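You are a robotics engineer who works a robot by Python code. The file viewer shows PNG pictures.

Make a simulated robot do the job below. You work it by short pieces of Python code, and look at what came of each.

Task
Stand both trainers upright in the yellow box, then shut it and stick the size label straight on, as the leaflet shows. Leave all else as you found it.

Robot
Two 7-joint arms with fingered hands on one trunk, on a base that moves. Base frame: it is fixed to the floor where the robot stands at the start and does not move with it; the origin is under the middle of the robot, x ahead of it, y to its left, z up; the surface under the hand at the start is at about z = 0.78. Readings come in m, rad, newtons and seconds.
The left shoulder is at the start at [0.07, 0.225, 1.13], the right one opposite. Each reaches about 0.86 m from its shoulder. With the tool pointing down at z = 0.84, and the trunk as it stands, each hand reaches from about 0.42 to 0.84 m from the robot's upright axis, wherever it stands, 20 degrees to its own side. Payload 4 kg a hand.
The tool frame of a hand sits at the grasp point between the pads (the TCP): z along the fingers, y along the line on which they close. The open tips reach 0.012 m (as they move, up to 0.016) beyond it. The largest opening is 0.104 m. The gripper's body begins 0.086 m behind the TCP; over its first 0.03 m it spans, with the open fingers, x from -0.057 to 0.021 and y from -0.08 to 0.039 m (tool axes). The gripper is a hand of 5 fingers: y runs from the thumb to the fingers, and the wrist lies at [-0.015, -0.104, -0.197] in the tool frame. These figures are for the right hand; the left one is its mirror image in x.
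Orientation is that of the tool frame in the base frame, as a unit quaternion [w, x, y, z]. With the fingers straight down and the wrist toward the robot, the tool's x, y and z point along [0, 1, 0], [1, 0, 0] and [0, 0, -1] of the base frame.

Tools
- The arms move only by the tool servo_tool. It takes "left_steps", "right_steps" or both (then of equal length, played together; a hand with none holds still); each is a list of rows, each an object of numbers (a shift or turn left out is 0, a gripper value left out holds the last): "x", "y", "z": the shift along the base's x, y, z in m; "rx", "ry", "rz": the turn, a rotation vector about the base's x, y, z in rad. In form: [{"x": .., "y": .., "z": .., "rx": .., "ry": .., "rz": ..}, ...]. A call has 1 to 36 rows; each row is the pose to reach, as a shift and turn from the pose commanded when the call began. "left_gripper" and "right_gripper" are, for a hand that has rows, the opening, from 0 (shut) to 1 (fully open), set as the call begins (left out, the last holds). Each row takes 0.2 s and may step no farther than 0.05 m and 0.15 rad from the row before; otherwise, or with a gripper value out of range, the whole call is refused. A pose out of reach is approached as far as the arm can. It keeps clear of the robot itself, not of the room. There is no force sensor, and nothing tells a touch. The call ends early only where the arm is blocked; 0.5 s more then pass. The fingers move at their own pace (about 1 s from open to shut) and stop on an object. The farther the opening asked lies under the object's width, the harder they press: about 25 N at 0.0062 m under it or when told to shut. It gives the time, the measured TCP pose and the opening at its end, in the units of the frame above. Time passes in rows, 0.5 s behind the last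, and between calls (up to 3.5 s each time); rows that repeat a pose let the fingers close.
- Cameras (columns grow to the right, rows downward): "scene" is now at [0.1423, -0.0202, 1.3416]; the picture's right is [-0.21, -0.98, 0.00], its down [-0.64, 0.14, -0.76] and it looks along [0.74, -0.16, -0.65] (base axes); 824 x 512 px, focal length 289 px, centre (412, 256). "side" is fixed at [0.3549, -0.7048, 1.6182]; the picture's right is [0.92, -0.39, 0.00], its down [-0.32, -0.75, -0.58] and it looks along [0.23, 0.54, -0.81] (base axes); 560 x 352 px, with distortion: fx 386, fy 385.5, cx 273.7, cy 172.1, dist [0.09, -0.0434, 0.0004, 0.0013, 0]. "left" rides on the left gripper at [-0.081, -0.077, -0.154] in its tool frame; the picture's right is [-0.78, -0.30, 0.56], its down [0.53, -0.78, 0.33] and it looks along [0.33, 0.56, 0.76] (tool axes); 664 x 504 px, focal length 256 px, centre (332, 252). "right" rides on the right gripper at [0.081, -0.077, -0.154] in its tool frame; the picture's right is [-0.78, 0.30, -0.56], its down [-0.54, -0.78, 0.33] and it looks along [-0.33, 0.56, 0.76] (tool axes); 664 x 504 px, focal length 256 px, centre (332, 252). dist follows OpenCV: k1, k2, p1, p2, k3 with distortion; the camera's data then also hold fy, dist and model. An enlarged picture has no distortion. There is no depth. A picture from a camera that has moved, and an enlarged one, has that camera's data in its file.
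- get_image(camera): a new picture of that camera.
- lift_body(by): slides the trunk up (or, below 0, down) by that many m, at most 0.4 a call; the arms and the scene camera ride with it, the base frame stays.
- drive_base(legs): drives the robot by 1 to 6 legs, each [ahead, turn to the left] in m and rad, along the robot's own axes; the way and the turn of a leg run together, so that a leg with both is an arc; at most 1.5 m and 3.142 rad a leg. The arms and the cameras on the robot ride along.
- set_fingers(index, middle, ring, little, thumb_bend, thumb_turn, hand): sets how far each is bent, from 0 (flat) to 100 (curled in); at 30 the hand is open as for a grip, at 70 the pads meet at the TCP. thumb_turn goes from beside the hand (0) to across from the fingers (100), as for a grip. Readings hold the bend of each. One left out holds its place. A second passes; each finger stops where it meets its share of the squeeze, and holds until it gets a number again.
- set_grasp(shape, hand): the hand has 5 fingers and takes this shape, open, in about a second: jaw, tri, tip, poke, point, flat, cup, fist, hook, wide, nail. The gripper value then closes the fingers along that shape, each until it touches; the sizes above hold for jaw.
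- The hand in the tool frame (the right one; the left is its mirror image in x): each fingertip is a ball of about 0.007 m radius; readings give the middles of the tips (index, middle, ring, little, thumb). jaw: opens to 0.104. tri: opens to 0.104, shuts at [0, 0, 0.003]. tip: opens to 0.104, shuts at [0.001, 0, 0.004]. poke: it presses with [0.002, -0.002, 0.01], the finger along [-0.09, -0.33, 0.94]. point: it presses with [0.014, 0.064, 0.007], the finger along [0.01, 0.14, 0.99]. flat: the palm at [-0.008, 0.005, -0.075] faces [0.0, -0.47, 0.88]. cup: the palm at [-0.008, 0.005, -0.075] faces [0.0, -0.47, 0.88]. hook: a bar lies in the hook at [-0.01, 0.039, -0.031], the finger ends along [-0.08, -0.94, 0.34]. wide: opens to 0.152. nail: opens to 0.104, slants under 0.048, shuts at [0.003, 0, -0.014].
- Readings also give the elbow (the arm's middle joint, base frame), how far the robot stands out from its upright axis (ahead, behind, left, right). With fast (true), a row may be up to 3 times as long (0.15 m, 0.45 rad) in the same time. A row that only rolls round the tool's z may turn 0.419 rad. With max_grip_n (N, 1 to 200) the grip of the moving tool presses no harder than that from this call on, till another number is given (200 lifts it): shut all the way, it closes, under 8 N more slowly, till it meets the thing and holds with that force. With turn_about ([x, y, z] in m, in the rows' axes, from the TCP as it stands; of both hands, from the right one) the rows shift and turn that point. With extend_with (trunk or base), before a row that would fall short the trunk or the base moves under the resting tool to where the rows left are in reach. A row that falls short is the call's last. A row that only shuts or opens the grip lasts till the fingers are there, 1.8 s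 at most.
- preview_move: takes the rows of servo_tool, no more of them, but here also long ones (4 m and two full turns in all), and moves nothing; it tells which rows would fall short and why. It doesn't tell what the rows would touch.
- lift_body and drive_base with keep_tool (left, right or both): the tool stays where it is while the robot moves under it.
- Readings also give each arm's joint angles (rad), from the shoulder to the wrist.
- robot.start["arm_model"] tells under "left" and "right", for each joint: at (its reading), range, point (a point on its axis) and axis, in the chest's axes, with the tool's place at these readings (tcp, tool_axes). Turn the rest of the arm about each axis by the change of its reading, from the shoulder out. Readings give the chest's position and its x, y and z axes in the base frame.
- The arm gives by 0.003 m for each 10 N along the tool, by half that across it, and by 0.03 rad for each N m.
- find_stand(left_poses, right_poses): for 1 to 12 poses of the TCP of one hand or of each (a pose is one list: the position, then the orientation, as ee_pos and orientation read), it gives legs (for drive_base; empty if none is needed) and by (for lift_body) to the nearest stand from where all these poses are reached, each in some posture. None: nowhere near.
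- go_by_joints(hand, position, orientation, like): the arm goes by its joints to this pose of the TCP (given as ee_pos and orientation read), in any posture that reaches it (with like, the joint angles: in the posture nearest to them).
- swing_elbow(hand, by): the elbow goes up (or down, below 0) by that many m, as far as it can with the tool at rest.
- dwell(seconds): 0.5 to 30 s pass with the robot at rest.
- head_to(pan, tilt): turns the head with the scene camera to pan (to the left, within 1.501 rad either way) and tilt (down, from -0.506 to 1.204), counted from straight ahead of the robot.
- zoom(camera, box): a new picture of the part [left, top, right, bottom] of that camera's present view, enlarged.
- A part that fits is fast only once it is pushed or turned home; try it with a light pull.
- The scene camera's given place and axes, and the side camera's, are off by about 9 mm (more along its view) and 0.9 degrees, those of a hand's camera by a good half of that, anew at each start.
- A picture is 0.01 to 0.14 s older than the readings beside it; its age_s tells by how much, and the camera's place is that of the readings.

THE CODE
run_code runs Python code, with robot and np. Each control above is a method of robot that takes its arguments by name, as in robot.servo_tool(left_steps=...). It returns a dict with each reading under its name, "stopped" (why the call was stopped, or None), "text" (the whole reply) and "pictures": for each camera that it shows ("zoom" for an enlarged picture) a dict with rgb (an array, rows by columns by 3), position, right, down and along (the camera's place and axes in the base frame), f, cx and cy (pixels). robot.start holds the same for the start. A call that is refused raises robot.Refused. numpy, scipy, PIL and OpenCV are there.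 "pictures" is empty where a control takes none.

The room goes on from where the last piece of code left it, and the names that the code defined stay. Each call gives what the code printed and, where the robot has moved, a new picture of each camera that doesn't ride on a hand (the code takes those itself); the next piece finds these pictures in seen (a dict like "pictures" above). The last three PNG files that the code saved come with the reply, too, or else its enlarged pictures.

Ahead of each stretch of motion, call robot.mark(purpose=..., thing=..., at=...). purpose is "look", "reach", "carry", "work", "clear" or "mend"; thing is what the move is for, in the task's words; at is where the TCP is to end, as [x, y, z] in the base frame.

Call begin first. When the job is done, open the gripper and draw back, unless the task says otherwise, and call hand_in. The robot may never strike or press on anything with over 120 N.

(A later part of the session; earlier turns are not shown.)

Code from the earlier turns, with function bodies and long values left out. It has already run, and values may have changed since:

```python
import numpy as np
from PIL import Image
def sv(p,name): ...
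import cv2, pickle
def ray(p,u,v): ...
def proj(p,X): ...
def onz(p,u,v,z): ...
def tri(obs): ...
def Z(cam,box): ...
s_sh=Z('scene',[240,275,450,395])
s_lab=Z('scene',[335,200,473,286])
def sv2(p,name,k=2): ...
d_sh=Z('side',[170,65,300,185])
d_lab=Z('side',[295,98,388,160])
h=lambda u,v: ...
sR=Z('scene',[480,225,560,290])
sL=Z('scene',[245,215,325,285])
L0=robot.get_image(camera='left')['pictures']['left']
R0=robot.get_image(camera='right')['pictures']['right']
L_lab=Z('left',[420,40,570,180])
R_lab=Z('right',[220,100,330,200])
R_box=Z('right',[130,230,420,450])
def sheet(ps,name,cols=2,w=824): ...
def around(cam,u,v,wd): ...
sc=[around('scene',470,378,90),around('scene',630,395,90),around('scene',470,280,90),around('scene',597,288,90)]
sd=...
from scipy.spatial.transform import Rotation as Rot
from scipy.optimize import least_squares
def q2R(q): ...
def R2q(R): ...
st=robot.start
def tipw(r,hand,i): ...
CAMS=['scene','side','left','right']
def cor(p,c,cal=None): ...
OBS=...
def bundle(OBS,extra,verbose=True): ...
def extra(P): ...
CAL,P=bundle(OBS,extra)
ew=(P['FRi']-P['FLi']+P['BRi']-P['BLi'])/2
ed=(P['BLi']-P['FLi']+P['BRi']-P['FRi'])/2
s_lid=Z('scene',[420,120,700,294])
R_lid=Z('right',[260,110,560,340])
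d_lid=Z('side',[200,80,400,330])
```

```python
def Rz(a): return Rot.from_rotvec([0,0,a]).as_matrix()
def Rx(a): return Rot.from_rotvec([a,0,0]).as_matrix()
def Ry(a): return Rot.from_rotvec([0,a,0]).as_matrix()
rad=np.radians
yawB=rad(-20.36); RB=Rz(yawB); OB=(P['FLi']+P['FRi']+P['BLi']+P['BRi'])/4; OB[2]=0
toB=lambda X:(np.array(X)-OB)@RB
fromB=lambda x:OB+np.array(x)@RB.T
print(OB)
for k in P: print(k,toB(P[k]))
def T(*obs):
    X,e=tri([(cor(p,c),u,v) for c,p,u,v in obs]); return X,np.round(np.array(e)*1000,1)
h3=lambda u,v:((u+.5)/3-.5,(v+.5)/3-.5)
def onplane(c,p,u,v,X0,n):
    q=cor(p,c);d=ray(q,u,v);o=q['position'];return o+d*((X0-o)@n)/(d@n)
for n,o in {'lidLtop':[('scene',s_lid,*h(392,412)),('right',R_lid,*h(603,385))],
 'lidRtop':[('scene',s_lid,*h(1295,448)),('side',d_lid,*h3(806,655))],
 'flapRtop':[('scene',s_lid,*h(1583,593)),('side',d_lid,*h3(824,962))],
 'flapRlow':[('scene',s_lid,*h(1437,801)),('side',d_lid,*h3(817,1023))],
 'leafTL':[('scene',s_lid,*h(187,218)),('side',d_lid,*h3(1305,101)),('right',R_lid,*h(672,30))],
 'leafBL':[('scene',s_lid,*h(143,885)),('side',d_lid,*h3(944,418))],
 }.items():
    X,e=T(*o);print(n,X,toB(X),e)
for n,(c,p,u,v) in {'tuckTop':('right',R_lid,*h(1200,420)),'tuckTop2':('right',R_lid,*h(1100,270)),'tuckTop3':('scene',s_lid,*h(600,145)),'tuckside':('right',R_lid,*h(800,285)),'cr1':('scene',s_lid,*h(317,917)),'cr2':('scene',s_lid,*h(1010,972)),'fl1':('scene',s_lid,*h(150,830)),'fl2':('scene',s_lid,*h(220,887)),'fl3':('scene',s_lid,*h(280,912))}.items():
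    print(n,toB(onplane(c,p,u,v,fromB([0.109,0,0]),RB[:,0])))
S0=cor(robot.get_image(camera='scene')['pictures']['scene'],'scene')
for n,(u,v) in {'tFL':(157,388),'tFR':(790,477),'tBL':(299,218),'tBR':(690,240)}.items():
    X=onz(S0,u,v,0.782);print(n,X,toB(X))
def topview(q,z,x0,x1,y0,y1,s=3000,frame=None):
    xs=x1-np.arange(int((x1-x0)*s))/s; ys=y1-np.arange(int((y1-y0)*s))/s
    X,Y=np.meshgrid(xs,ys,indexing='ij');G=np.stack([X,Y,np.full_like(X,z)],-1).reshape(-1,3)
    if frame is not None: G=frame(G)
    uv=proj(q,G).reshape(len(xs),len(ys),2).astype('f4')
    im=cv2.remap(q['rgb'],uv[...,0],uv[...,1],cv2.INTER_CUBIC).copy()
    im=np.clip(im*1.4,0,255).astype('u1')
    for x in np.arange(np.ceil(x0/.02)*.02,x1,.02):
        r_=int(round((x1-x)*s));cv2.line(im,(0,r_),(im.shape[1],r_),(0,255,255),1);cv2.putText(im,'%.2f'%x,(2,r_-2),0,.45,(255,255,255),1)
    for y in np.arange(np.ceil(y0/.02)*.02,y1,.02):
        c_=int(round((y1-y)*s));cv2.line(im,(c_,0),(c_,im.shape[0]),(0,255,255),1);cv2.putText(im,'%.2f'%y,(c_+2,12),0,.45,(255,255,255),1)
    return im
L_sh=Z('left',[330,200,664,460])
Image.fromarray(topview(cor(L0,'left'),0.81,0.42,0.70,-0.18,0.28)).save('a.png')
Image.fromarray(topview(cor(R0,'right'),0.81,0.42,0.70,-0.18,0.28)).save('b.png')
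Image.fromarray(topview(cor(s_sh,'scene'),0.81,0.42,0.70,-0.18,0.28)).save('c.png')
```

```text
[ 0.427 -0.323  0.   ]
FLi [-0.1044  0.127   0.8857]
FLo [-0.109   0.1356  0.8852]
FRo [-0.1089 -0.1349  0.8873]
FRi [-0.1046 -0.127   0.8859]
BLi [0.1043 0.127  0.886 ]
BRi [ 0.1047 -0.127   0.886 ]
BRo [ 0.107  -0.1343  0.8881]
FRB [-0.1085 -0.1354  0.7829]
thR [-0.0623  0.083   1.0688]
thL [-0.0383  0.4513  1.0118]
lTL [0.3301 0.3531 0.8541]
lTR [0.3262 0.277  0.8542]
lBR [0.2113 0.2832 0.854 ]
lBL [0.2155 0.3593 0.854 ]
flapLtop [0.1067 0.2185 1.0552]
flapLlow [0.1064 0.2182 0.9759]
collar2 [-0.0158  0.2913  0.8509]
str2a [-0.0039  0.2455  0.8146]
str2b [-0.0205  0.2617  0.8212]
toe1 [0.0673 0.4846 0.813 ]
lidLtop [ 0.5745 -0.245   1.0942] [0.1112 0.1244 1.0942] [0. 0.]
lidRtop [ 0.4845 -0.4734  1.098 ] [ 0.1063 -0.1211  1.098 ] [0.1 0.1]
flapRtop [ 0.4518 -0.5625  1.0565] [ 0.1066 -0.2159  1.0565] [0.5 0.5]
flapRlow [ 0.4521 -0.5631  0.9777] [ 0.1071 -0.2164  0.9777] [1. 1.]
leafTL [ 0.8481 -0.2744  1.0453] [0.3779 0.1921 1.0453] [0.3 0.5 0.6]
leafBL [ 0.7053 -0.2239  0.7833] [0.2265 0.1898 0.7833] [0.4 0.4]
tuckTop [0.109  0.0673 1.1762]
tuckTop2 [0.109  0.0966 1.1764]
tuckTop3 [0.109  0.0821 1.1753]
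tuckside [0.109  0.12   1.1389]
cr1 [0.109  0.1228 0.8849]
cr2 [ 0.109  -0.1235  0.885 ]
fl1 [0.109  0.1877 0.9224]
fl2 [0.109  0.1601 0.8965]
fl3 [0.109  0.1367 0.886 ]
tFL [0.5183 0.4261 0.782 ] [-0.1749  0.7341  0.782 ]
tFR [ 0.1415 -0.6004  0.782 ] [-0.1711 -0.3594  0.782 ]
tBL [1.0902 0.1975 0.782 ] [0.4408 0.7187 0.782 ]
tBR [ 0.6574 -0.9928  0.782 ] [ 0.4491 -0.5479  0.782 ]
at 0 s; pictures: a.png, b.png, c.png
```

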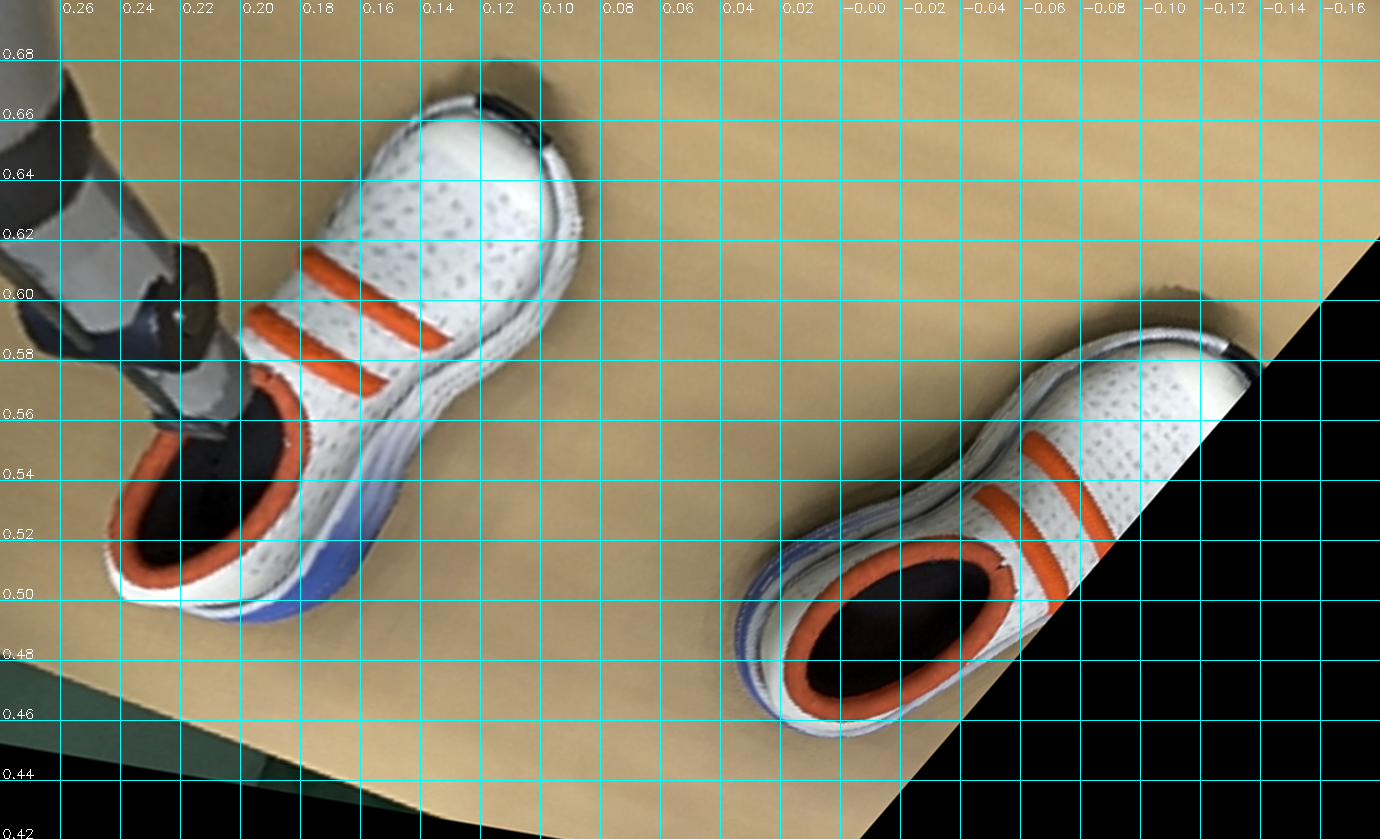

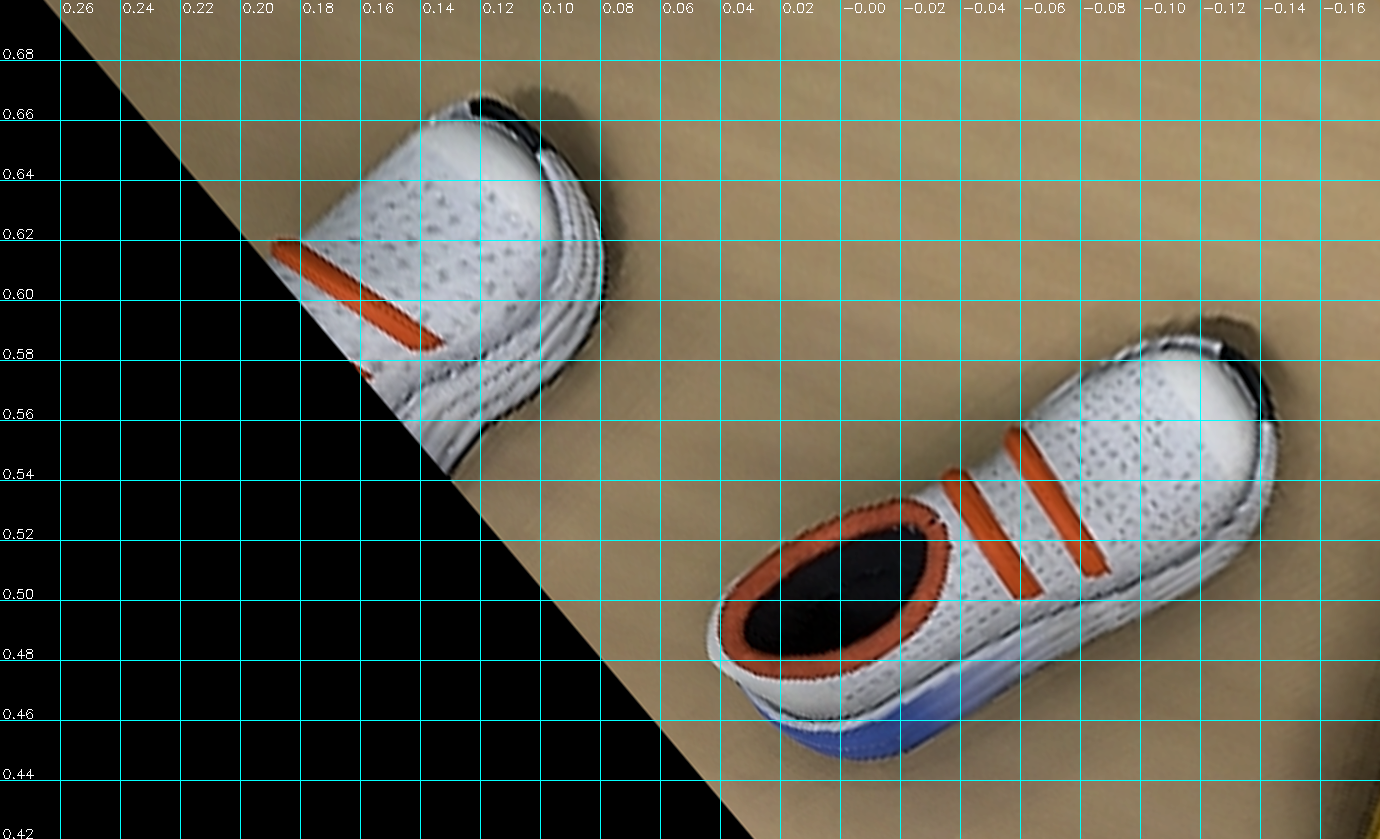

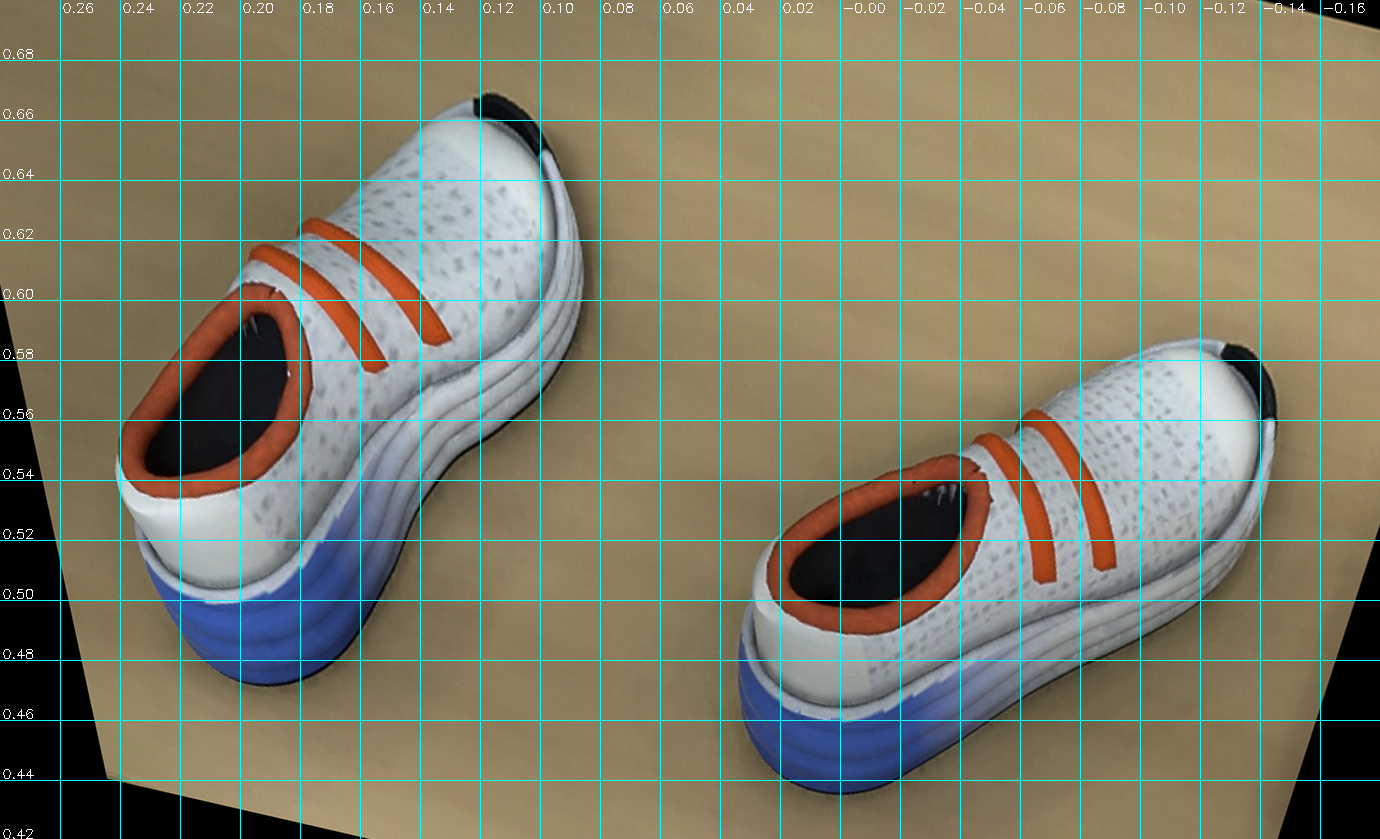

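```python
R_sh=Z('right',[10,170,250,320]); L_sh2=Z('left',[480,220,664,450]); L_sh1=Z('left',[300,270,500,460])
S2o=np.array([0.468,0.027,0]); S2a=rad(-58.3); S1o=np.array([0.502,0.225,0]); S1a=rad(-36.5)
f2=lambda G:S2o+G@Rz(S2a).T; f1=lambda G:S1o+G@Rz(S1a).T
rows=[]
for z in (0.815,0.85):
    rows.append(np.hstack([topview(cor(p,c),z,-0.02,0.22,-0.065,0.065,frame=f2) for p,c in((L_sh2,'left'),(R_sh,'right'),(s_sh,'scene'),(d_sh,'side'))]))
Image.fromarray(np.vstack(rows)).save('a.png')
rows=[]
for z in (0.815,0.85):
    rows.append(np.hstack([topview(cor(p,c),z,-0.02,0.22,-0.065,0.065,frame=f1) for p,c in((L_sh1,'left'),(s_sh,'scene'),(d_sh,'side'))]))
Image.fromarray(np.vstack(rows)).save('b.png')
```

```text
at 0 s; pictures: a.png, b.png
```

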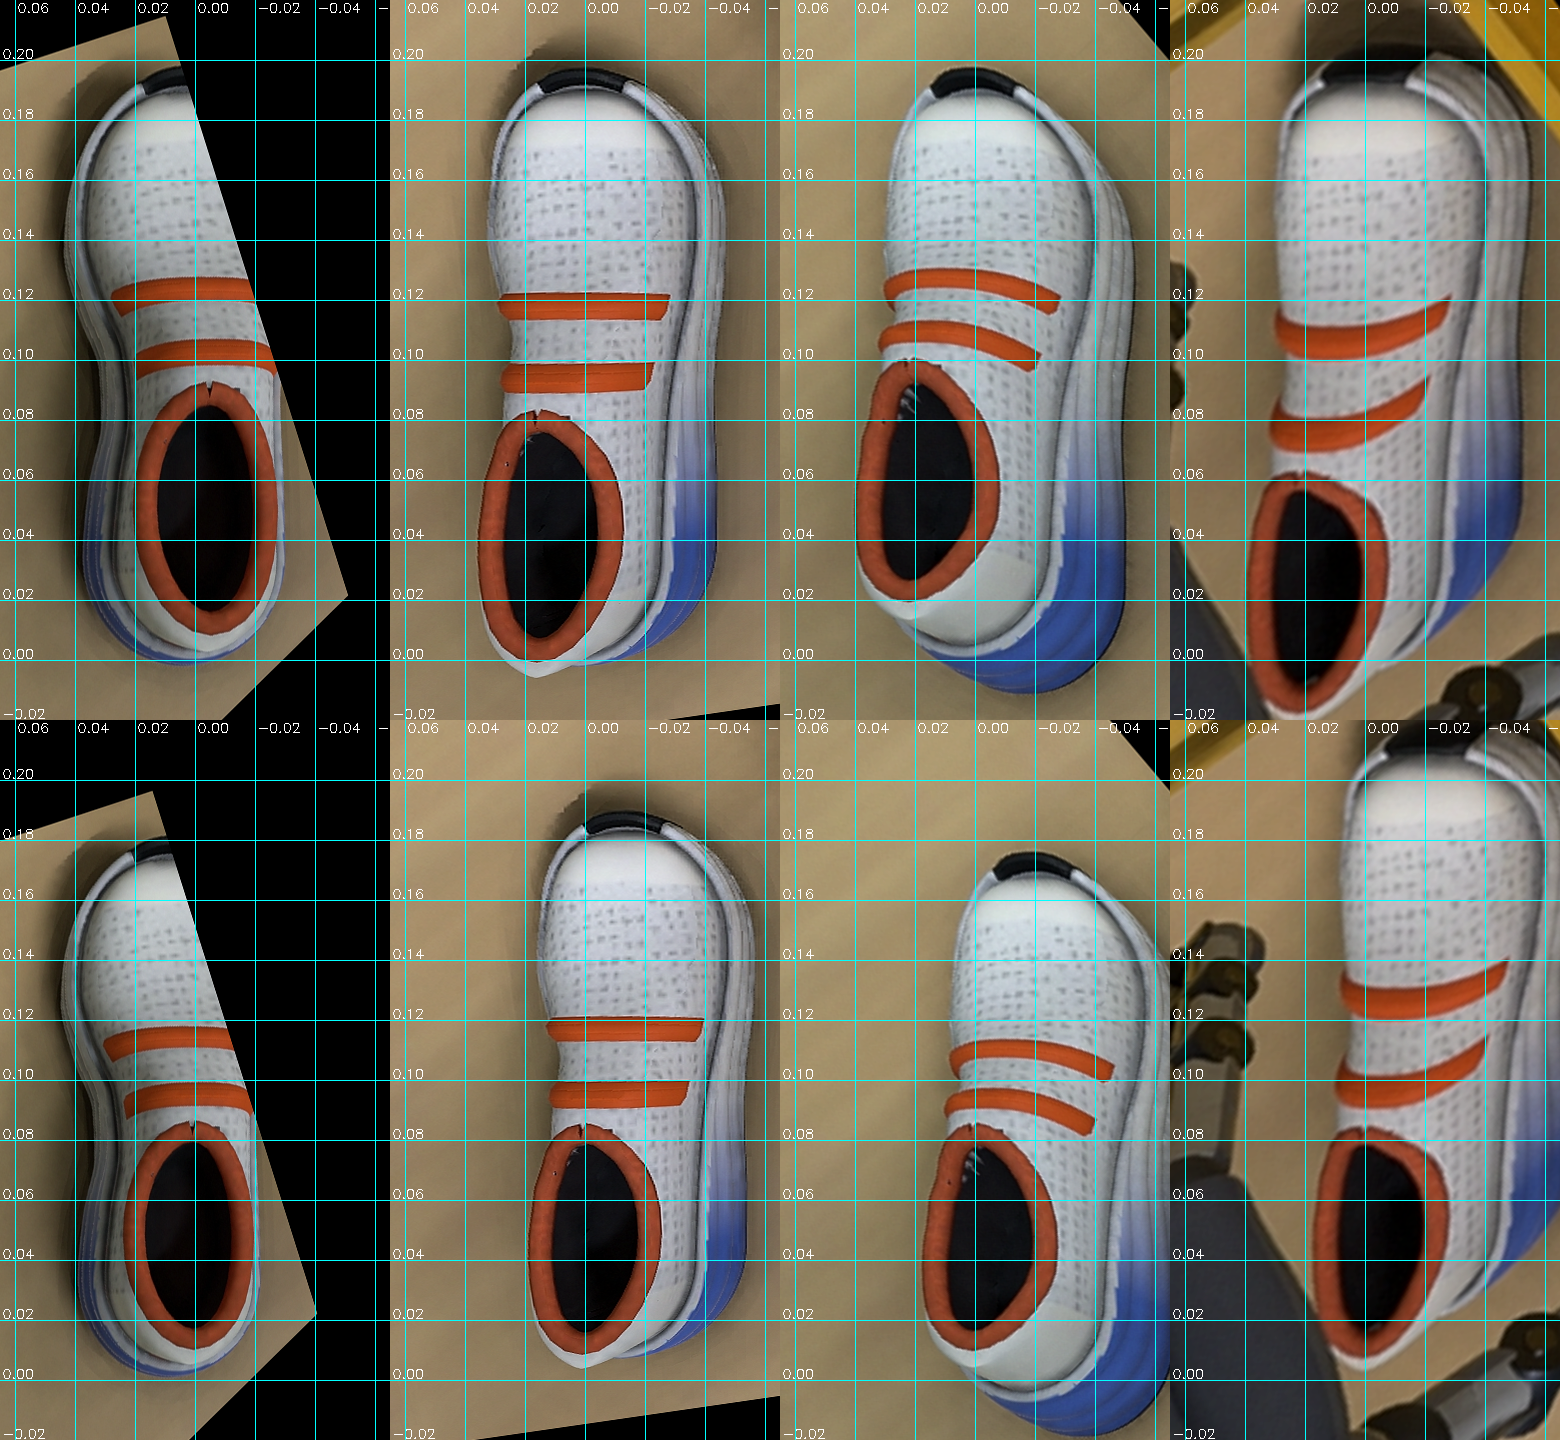

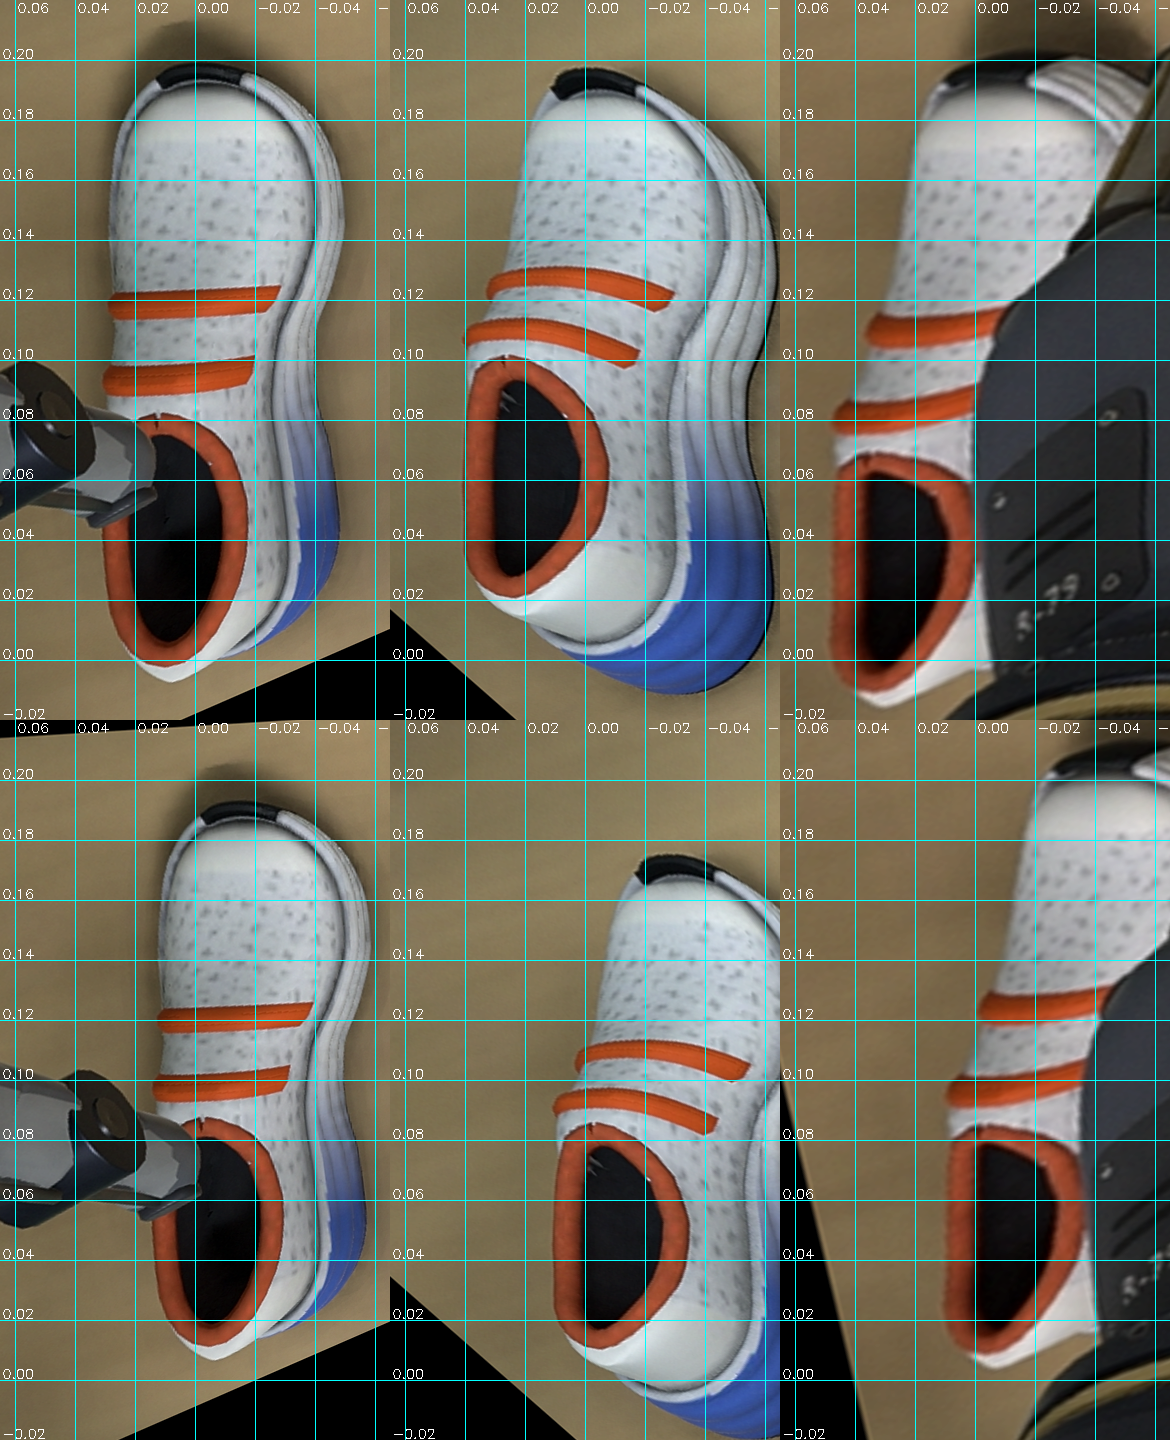

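```python
d_h=Z('side',[150,55,275,160]); 
Rt=q2R(st['right_orientation']); pt=np.array(st['right_ee_pos'])
def toolview(q,Rt,pt,x,y0=-.16,y1=.1,z0=-.25,z1=.03,s=3500):
    zs=z0+np.arange(int((z1-z0)*s))/s; ys=y0+np.arange(int((y1-y0)*s))/s
    Zz,Y=np.meshgrid(zs,ys,indexing='ij');G=np.stack([np.full_like(Y,x),Y,Zz],-1).reshape(-1,3)@Rt.T+pt
    uv=proj(q,G).reshape(len(zs),len(ys),2).astype('f4')
    im=np.clip(cv2.remap(q['rgb'],uv[...,0],uv[...,1],cv2.INTER_CUBIC)*1.8,0,255).astype('u1')
    for z in np.arange(np.ceil(z0/.02)*.02,z1,.02):
        r_=int(round((z-z0)*s));cv2.line(im,(0,r_),(im.shape[1],r_),(0,255,255),1);cv2.putText(im,'%.2f'%z,(2,r_-2),0,.45,(255,255,255),1)
    for y in np.arange(np.ceil(y0/.02)*.02,y1,.02):
        c_=int(round((y-y0)*s));cv2.line(im,(c_,0),(c_,im.shape[0]),(0,255,255),1);cv2.putText(im,'%.2f'%y,(c_+2,12),0,.45,(255,255,255),1)
    return im
d_h=Z('side',[110,30,280,160])
Image.fromarray(np.hstack([toolview(cor(d_h,'side'),Rt,pt,0.0),toolview(cor(R0,'right'),Rt,pt,0.012)])).save('a.png')
d_l=Z('side',[190,0,290,60]); sv2(d_l,'b.png')
Image.fromarray(toolview(cor(d_l,'side'),q2R(st['left_orientation']),np.array(st['left_ee_pos']),-0.008)).save('c.png')
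# arm model
AM=st['arm_model']
def fk(hand,q,chest=None):
    m=AM[hand];R=np.eye(3);t=np.zeros(3);pts=[];ax=[]
    for i in range(7):
        p=R@np.array(m['point'][i])+t;a=R@np.array(m['axis'][i]);a/=np.linalg.norm(a)
        pts.append(p);ax.append(a)
        Ri=Rot.from_rotvec(a*(q[i]-m['at'][i])).as_matrix()
        R=Ri@R;t=Ri@(t-p)+p
    tcp=R@np.array(m['tcp'])+t; Rr=R@np.array(m['tool_axes']).T
    c,Rc=chest if chest is not None else CH
    return Rc@tcp+c,Rc@Rr,np.array(pts)@Rc.T+c,np.array(ax)@Rc.T
CH=(np.array(st['chest position']),np.array(st['chest axes']).T)
print(fk('right',st['right_joint angles']))
```

```text
(array([ 0.4578, -0.2235,  1.0717]), array([[ 0.0006,  1.    , -0.0004],
       [ 1.    , -0.0006,  0.0012],
       [ 0.0012, -0.0004, -1.    ]]), array([[ 0.0699, -0.1556,  1.1309],
       [ 0.0699, -0.2256,  1.1309],
       [ 0.121 , -0.3104,  1.1282],
       [ 0.255 , -0.4996,  1.1322],
       [ 0.2982, -0.4216,  1.18  ],
       [ 0.3534, -0.2387,  1.269 ],
       [ 0.3865, -0.2386,  1.225 ]]), array([[ 0.    , -1.    ,  0.    ],
       [-0.0528, -0.    , -0.9986],
       [ 0.5159, -0.8562, -0.0273],
       [-0.4302, -0.2865,  0.8561],
       [ 0.2619,  0.8679,  0.4221],
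       [ 0.705 , -0.4707,  0.5306],
       [ 0.6015,  0.0005, -0.7989]]))
at 0 s; pictures: a.png, b.png, c.png
```

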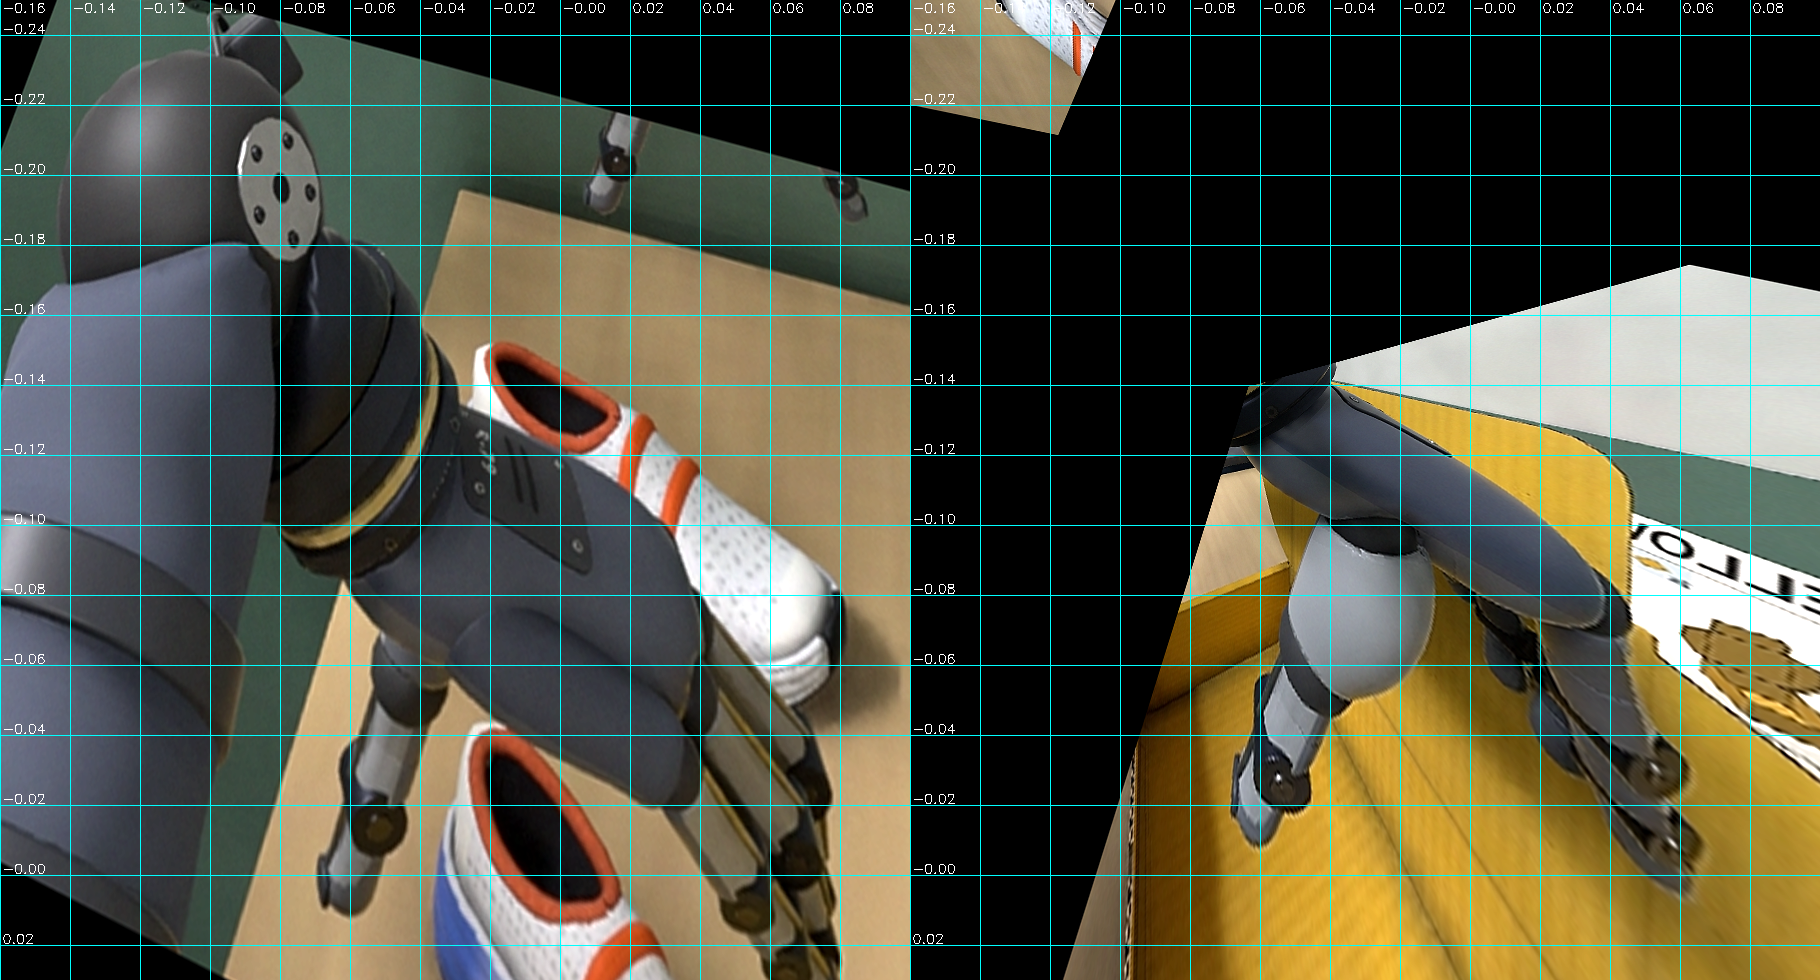

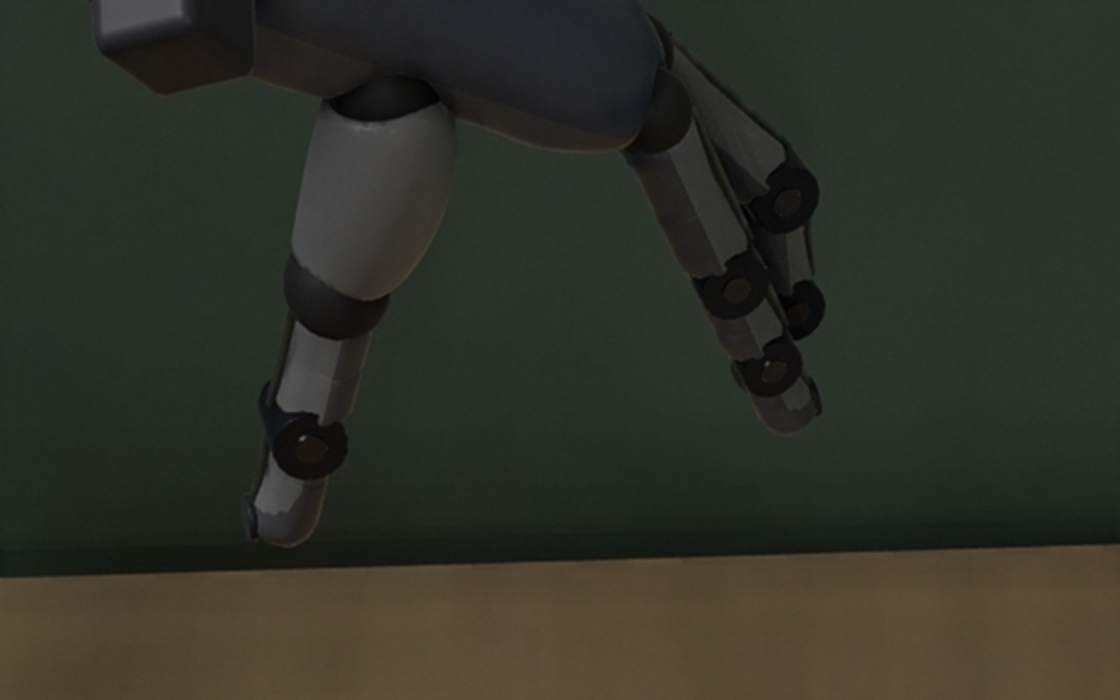

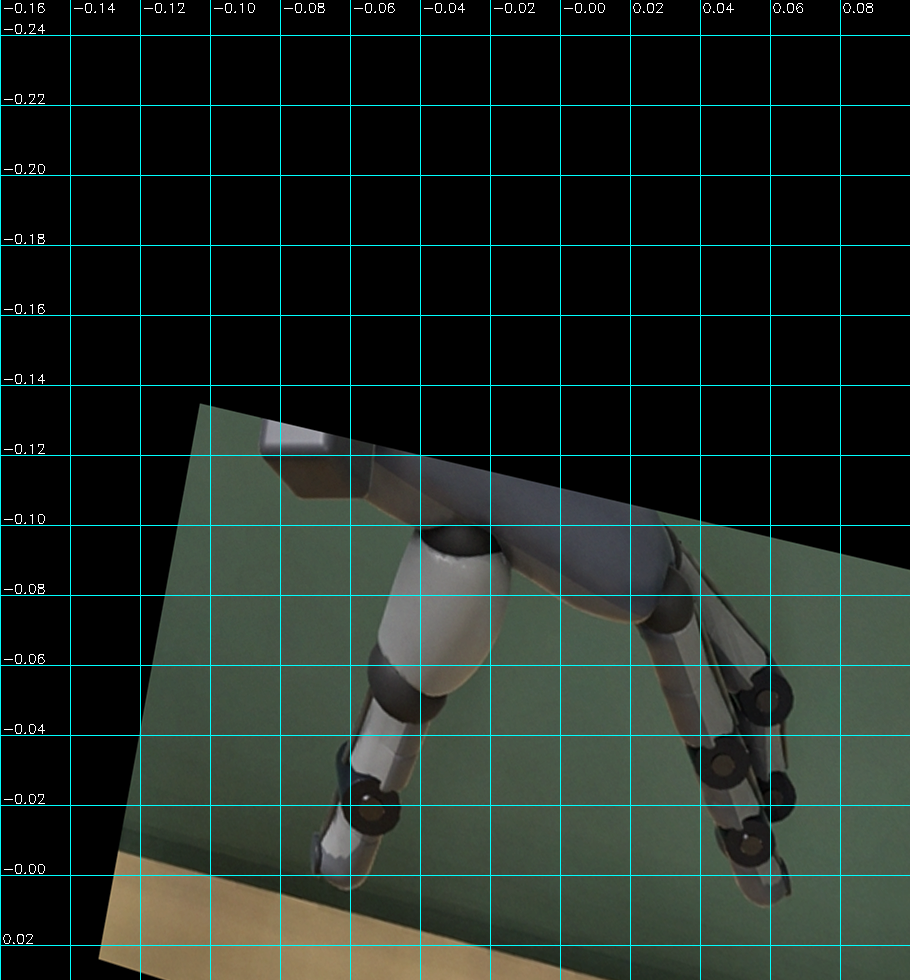

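```python
from scipy.spatial.transform import Slerp
CMD={hd:(np.array(st[hd+'_ee_pos']),q2R(st[hd+'_orientation'])) for hd in('left','right')}
R0d=np.array([[0,1,0],[1,0,0],[0,0,-1.]])
def down(yaw,pitch=0): return Rz(yaw)@Ry(-pitch)@R0d   # pitch>0: fingers point forward
def ang(A,B): return np.linalg.norm(Rot.from_matrix(A@B.T).as_rotvec())
def curve(start,wps,v=0.04,w=0.12,n=None,smooth=0.8,ease=True):
    W=[start]+list(wps)
    d=[max(np.linalg.norm(b[0]-a[0])/v,ang(b[1],a[1])/w,1e-3) for a,b in zip(W,W[1:])]
    ts=np.r_[0,np.cumsum(d)];Tt=ts[-1]
    dt=0.05;tt=np.linspace(0,Tt,max(int(Tt/dt),4)+1)
    pos=np.stack([np.interp(tt,ts,[x[0][i] for x in W]) for i in range(3)],1)
    qs=Slerp(ts,Rot.from_matrix([x[1] for x in W]))(tt).as_quat()
    for i in range(1,len(qs)):
        if qs[i]@qs[i-1]<0: qs[i]*=-1
    A=np.hstack([pos,qs])
    k=int(smooth/dt)
    if k>0:
        ker=np.hanning(2*k+3)[1:-1];ker/=ker.sum()
        A=np.vstack([np.repeat(A[:1],2*k,0),A,np.repeat(A[-1:],2*k,0)])
        A=np.stack([np.convolve(A[:,i],ker,'valid') for i in range(7)],1)
    if n is None: n=max(1,int(np.ceil((len(A)-1)*dt)))
    idx=np.linspace(0,len(A)-1,n+1)[1:]
    Bv=np.stack([np.interp(idx,np.arange(len(A)),A[:,i]) for i in range(7)],1)
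    return [(b[:3],Rot.from_quat(b[3:]).as_matrix()) for b in Bv]
def rows_of(hand,poses,start=None):
    p0,R0_=start or CMD[hand];out=[]
    for p,R in poses:
        d=p-p0;rv=Rot.from_matrix(R@R0_.T).as_rotvec()
        out.append(dict(x=float(d[0]),y=float(d[1]),z=float(d[2]),rx=float(rv[0]),ry=float(rv[1]),rz=float(rv[2])))
    return out
def preview(left=None,right=None):
    kw={}
    if left: kw['left_steps']=rows_of('left',left)
    if right: kw['right_steps']=rows_of('right',right)
    r=robot.preview_move(**kw);print(r['text']);return r
LAST=st
def report(r,hands=('left','right')):
    global LAST,CH
    LAST=r
    if 'chest position' in r: CH=(np.array(r['chest position']),np.array(r['chest axes']).T)
    print('t',r.get('time'),'stopped',r['stopped'],'chest',r.get('chest position'))
    for hd in hands:
        p=np.array(r[hd+'_ee_pos']);R=q2R(r[hd+'_orientation'])
        print(hd,p,'box',toB(p),'err mm',np.round((p-CMD[hd][0])*1000,1),'ang',round(ang(R,CMD[hd][1]),3),'w',r[hd+'_gripper_width'],'q',r[hd+'_joint angles'],'elb',r[hd+'_elbow'])
def run(left=None,right=None,**kw):
    n=max(len(left or []),len(right or []))
    if left: left=list(left)+[left[-1]]*(n-len(left))
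    if right: right=list(right)+[right[-1]]*(n-len(right))
    a=dict(kw)
    if left: a['left_steps']=rows_of('left',left)
    if right: a['right_steps']=rows_of('right',right)
    r=robot.servo_tool(**a)
    if left: CMD['left']=left[-1]
    if right: CMD['right']=right[-1]
    report(r,[hd for hd,x in(('left',left),('right',right)) if x])
    if r['stopped'] or 'short' in r['text']: print(r['text'])
    return r
def go(left=None,right=None,v=0.04,w=0.12,smooth=0.8,**kw):
    cl=curve(CMD['left'],left,v,w,smooth=smooth) if left else None
    cr=curve(CMD['right'],right,v,w,smooth=smooth) if right else None
    if cl and cr:
        n=max(len(cl),len(cr));cl=curve(CMD['left'],left,v,w,n,smooth);cr=curve(CMD['right'],right,v,w,n,smooth)
    return run(cl,cr,**kw)
up=lambda p,dz:np.array(p)+[0,0,dz]
g2=f2(np.array([0.082,0.0005,0.821])); Rg2=down(S2a+np.pi/2)
g1=f1(np.array([0.088,-0.002,0.821])); Rg1=down(S1a+np.pi/2)
Rp=down(yawB)
p2=fromB([0.043,0.0985-0.082,0.826]); p1=fromB([-0.043,0.0985-0.088,0.826])
print(g2,g1,p2,p1)
r=preview(right=[(up(g2,0.12),Rg2),(g2,Rg2),(up(g2,0.14),Rg2),(up(p2,0.135),Rp),(p2,Rp)])
r=preview(left=[(up(g1,0.12),Rg1),(g1,Rg1),(up(g1,0.14),Rg1),(up(p1,0.135),Rp),(p1,Rp)])
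r=preview(right=[(up(g2,0.12),Rg2),(up(g1,0.12),Rg1),(g1,Rg1),(up(g1,0.14),Rg1),(up(p1,0.135),Rp),(p1,Rp)])
print(r.keys())
```

```text
[ 0.5115 -0.0425  0.821 ] [0.5715 0.171  0.821 ] [ 0.473  -0.3225  0.826 ] [ 0.3903 -0.2982  0.826 ]
every row is in reach
right fingertips at the last pose, as now bent (base frame): [[0.53, -0.337, 0.823], [0.525, -0.353, 0.822], [0.519, -0.369, 0.826], [0.512, -0.383, 0.845], [0.418, -0.302, 0.824]]
left hand would fall short: row 4, 5 (row 4: the arm would meet the robot's body; short by 0.048 m and 0.122 rad; no clear posture reaches the last pose from here; it does with the tool turned by [-0.244, 0.087, 0.0] rad about the base axes; with extend_with the robot looks for a place from which the rows are in reach)
left fingertips at the last pose, as now bent (base frame): [[0.443, -0.325, 0.824], [0.45, -0.309, 0.823], [0.456, -0.294, 0.827], [0.459, -0.279, 0.846], [0.335, -0.279, 0.825]]
right hand would fall short: row 2, 3, 4, 5, 6 (row 2: the arm would meet the other arm; short by 0.024 m and 0.035 rad; another posture of the arm reaches the last pose; with extend_with the robot looks for a place from which the rows are in reach)
right fingertips at the last pose, as now bent (base frame): [[0.447, -0.313, 0.823], [0.442, -0.329, 0.822], [0.436, -0.345, 0.826], [0.429, -0.358, 0.845], [0.335, -0.278, 0.824]]
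dict_keys(['stopped', 'text', 'right hand would fall short', 'right fingertips at the last pose, as now bent (base frame)', 'pictures'])
at 0 s; pictures: scene, side
```

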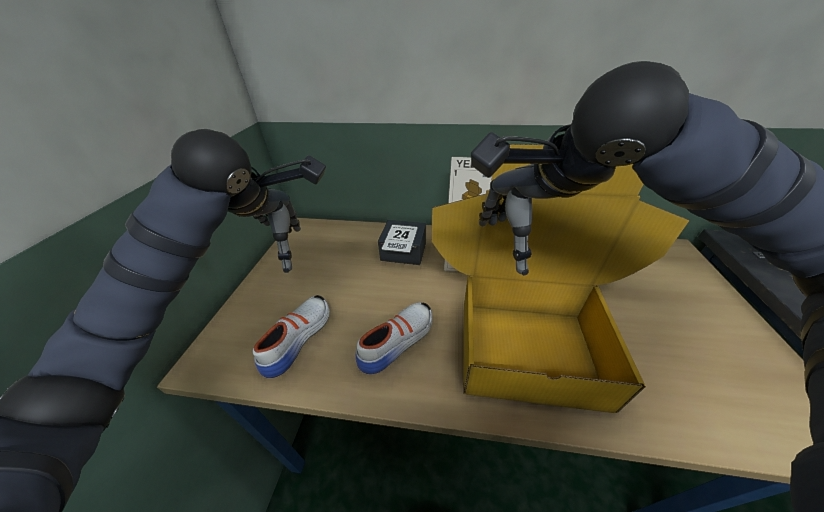

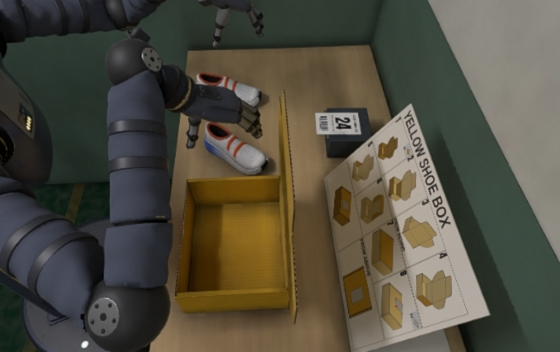

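```python
X,e=T(('scene',seen['scene'],258,122),('left',L0,*h(333,135)));print(X,toB(X),e)
for pk in ([0.52,0.36,1.03],[0.45,0.36,1.0]):
  for yw in (0,-20):
    print(pk,yw,toB(pk))
    r=preview(left=[(np.array(pk),down(rad(yw),rad(15)))]*6,right=[(up(g2,0.12),Rg2),(up(g1,0.12),Rg1),(g1,Rg1),(up(g1,0.14),Rg1),(up(p1,0.135),Rp),(p1,Rp)])
pb=fromB([0.043,0.0985-0.088,0.826])
r=preview(left=[(up(g1,0.12),Rg1),(g1,Rg1),(up(g1,0.14),Rg1),(up(pb,0.135),Rp),(pb,Rp)],right=[(np.array([0.3,-0.55,1.05]),down(0))]*5)
```

```text
[1.1492 0.2365 1.0932] [0.4824 0.7758 1.0932] [1. 1.]
[0.52, 0.36, 1.03] 0 [-0.1504  0.6727  1.03  ]
right hand would fall short: row 5, 6 (row 5: joint 4 at its end (1 is at the shoulder); short by 0.055 m and 0.14 rad; another posture of the arm reaches the last pose; with extend_with the robot looks for a place from which the rows are in reach)
left fingertips at the last pose, as now bent (base frame): [[0.577, 0.353, 1.043], [0.578, 0.37, 1.042], [0.578, 0.387, 1.046], [0.57, 0.402, 1.064], [0.464, 0.359, 1.013]]
right fingertips at the last pose, as now bent (base frame): [[0.447, -0.313, 0.823], [0.442, -0.329, 0.822], [0.436, -0.345, 0.826], [0.429, -0.358, 0.845], [0.335, -0.278, 0.824]]
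[0.52, 0.36, 1.03] -20 [-0.1504  0.6727  1.03  ]
right hand would fall short: row 5, 6 (row 5: joint 4 at its end (1 is at the shoulder); short by 0.055 m and 0.14 rad; another posture of the arm reaches the last pose; with extend_with the robot looks for a place from which the rows are in reach)
left fingertips at the last pose, as now bent (base frame): [[0.572, 0.334, 1.043], [0.578, 0.35, 1.042], [0.584, 0.366, 1.046], [0.582, 0.382, 1.064], [0.467, 0.378, 1.013]]
right fingertips at the last pose, as now bent (base frame): [[0.447, -0.313, 0.823], [0.442, -0.329, 0.822], [0.436, -0.345, 0.826], [0.429, -0.358, 0.845], [0.335, -0.278, 0.824]]
[0.45, 0.36, 1.0] 0 [-0.216   0.6483  1.    ]
right hand would fall short: row 5, 6 (row 5: joint 4 at its end (1 is at the shoulder); short by 0.055 m and 0.14 rad; another posture of the arm reaches the last pose; with extend_with the robot looks for a place from which the rows are in reach)
left fingertips at the last pose, as now bent (base frame): [[0.507, 0.353, 1.013], [0.508, 0.37, 1.012], [0.508, 0.387, 1.016], [0.5, 0.402, 1.034], [0.394, 0.359, 0.983]]
right fingertips at the last pose, as now bent (base frame): [[0.447, -0.313, 0.823], [0.442, -0.329, 0.822], [0.436, -0.345, 0.826], [0.429, -0.358, 0.845], [0.335, -0.278, 0.824]]
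[0.45, 0.36, 1.0] -20 [-0.216   0.6483  1.    ]
right hand would fall short: row 5, 6 (row 5: joint 4 at its end (1 is at the shoulder); short by 0.055 m and 0.14 rad; another posture of the arm reaches the last pose; with extend_with the robot looks for a place from which the rows are in reach)
left fingertips at the last pose, as now bent (base frame): [[0.502, 0.334, 1.013], [0.508, 0.35, 1.012], [0.514, 0.366, 1.016], [0.512, 0.382, 1.034], [0.397, 0.378, 0.983]]
right fingertips at the last pose, as now bent (base frame): [[0.447, -0.313, 0.823], [0.442, -0.329, 0.822], [0.436, -0.345, 0.826], [0.429, -0.358, 0.845], [0.335, -0.278, 0.824]]
left hand would fall short: row 4, 5 (row 4: the arm would meet the robot's body; short by 0.077 m and 0.192 rad; no clear posture reaches the last pose from here; it does with the tool turned by [-0.471, -0.227, 0.0] rad about the base axes; with extend_with the robot looks for a place from which the rows are in reach)
left fingertips at the last pose, as now bent (base frame): [[0.523, -0.355, 0.824], [0.53, -0.339, 0.823], [0.537, -0.324, 0.827], [0.539, -0.308, 0.846], [0.416, -0.308, 0.825]]
right fingertips at the last pose, as now bent (base frame): [[0.358, -0.544, 1.047], [0.359, -0.561, 1.046], [0.359, -0.578, 1.05], [0.357, -0.593, 1.069], [0.241, -0.55, 1.048]]
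at 0 s; pictures: scene, side
```

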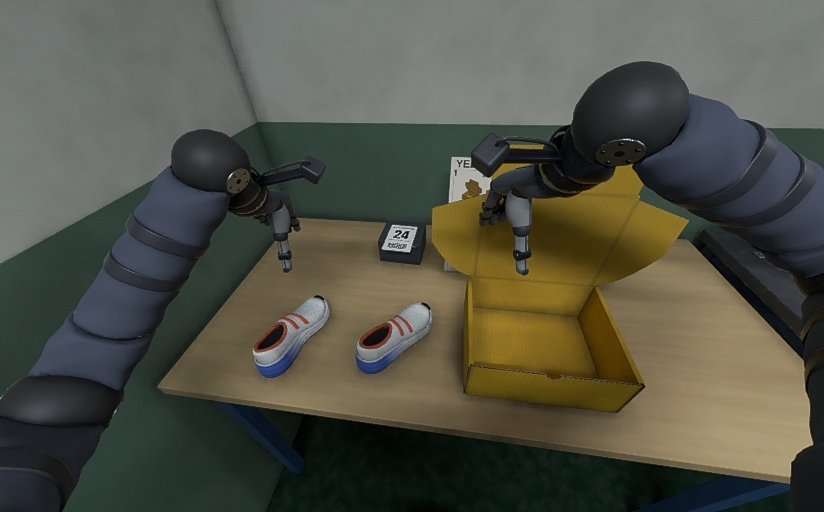

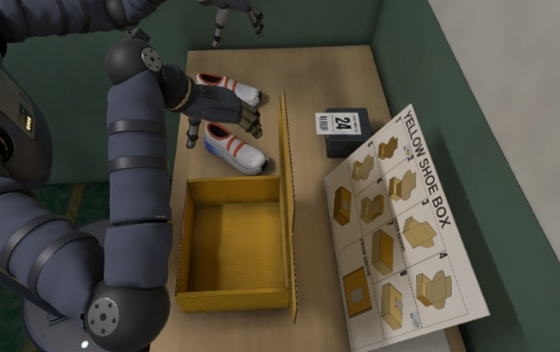

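```python
def virt(poses,hd,dz=0,dxy=(0,0)):
    return [(Rz(-hd)@(np.array(p)-[dxy[0],dxy[1],0])-[0,0,dz],Rz(-hd)@R) for p,R in poses]
def pv(left=None,right=None):
    if left and right:
        n=max(len(left),len(right));left=left+[left[-1]]*(n-len(left));right=right+[right[-1]]*(n-len(right))
    kw={}
    if left: kw['left_steps']=rows_of('left',left)
    if right: kw['right_steps']=rows_of('right',right)
    r=robot.preview_move(**kw);print('   ',' | '.join(l for l in r['text'].split('\n') if 'fingertips' not in l));return r
def side_R(sg,psi,tilt=0):
    z=np.array([np.cos(psi),-sg*np.sin(psi),0]);y=np.array([np.sin(psi),sg*np.cos(psi),0])
    return RB@Ry(tilt)@np.stack([np.cross(y,z),y,z],1)
def tip_pose(tipB,R,tip): return (fromB(tipB)-R@np.array(tip),R)
def flap_path(sg,psi=rad(50)):
    R=side_R(sg,psi);tip=[-sg*0.006,0.059,0.003]
    return [tip_pose([x,sg*y,1.03],R,tip) for x,y in((0.05,0.26),(0.135,0.24),(0.135,0.21),(0.07,0.19),(0.04,0.13),(0.05,0.07))]
for hdg in(-25,-35):
  for dz in(0,0.1):
    print(hdg,dz)
    H_=rad(hdg)
    pv(left=[(up(g1,0.12),Rg1),(g1,Rg1),(np.array([0.47,0.12,0.96]),down(rad(25)))]+virt([(up(p1,0.135),Rp),(p1,Rp),(up(p1,0.135),Rp)]+flap_path(1),H_,dz),
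       right=[(fromB([0.0,-0.05,0.98]),Rp)]*6+virt(flap_path(-1),H_,dz))
```

```text
-25 0
    right hand would fall short: row 7, 8, 9, 10, 11, 12 (row 7: joint 3 at its end (1 is at the shoulder); short by 0.018 m and 0.192 rad; another posture of the arm reaches the last pose; with extend_with the robot looks for a place from which the rows are in reach)
-25 0.1
    right hand would fall short: row 7, 8, 9, 10, 11, 12 (row 7: joint 3, 7 at its end (1 is at the shoulder); short by 0.039 m and 0.401 rad; another posture of the arm reaches the last pose; with extend_with the robot looks for a place from which the rows are in reach)
-35 0
    left hand would fall short: row 7, 8 (row 7: joint 4 at its end (1 is at the shoulder); short by 0.105 m and 0.768 rad; another posture of the arm reaches the last pose; with extend_with the robot looks for a place from which the rows are in reach)
-35 0.1
    every row is in reach
at 0 s; pictures: scene, side
```

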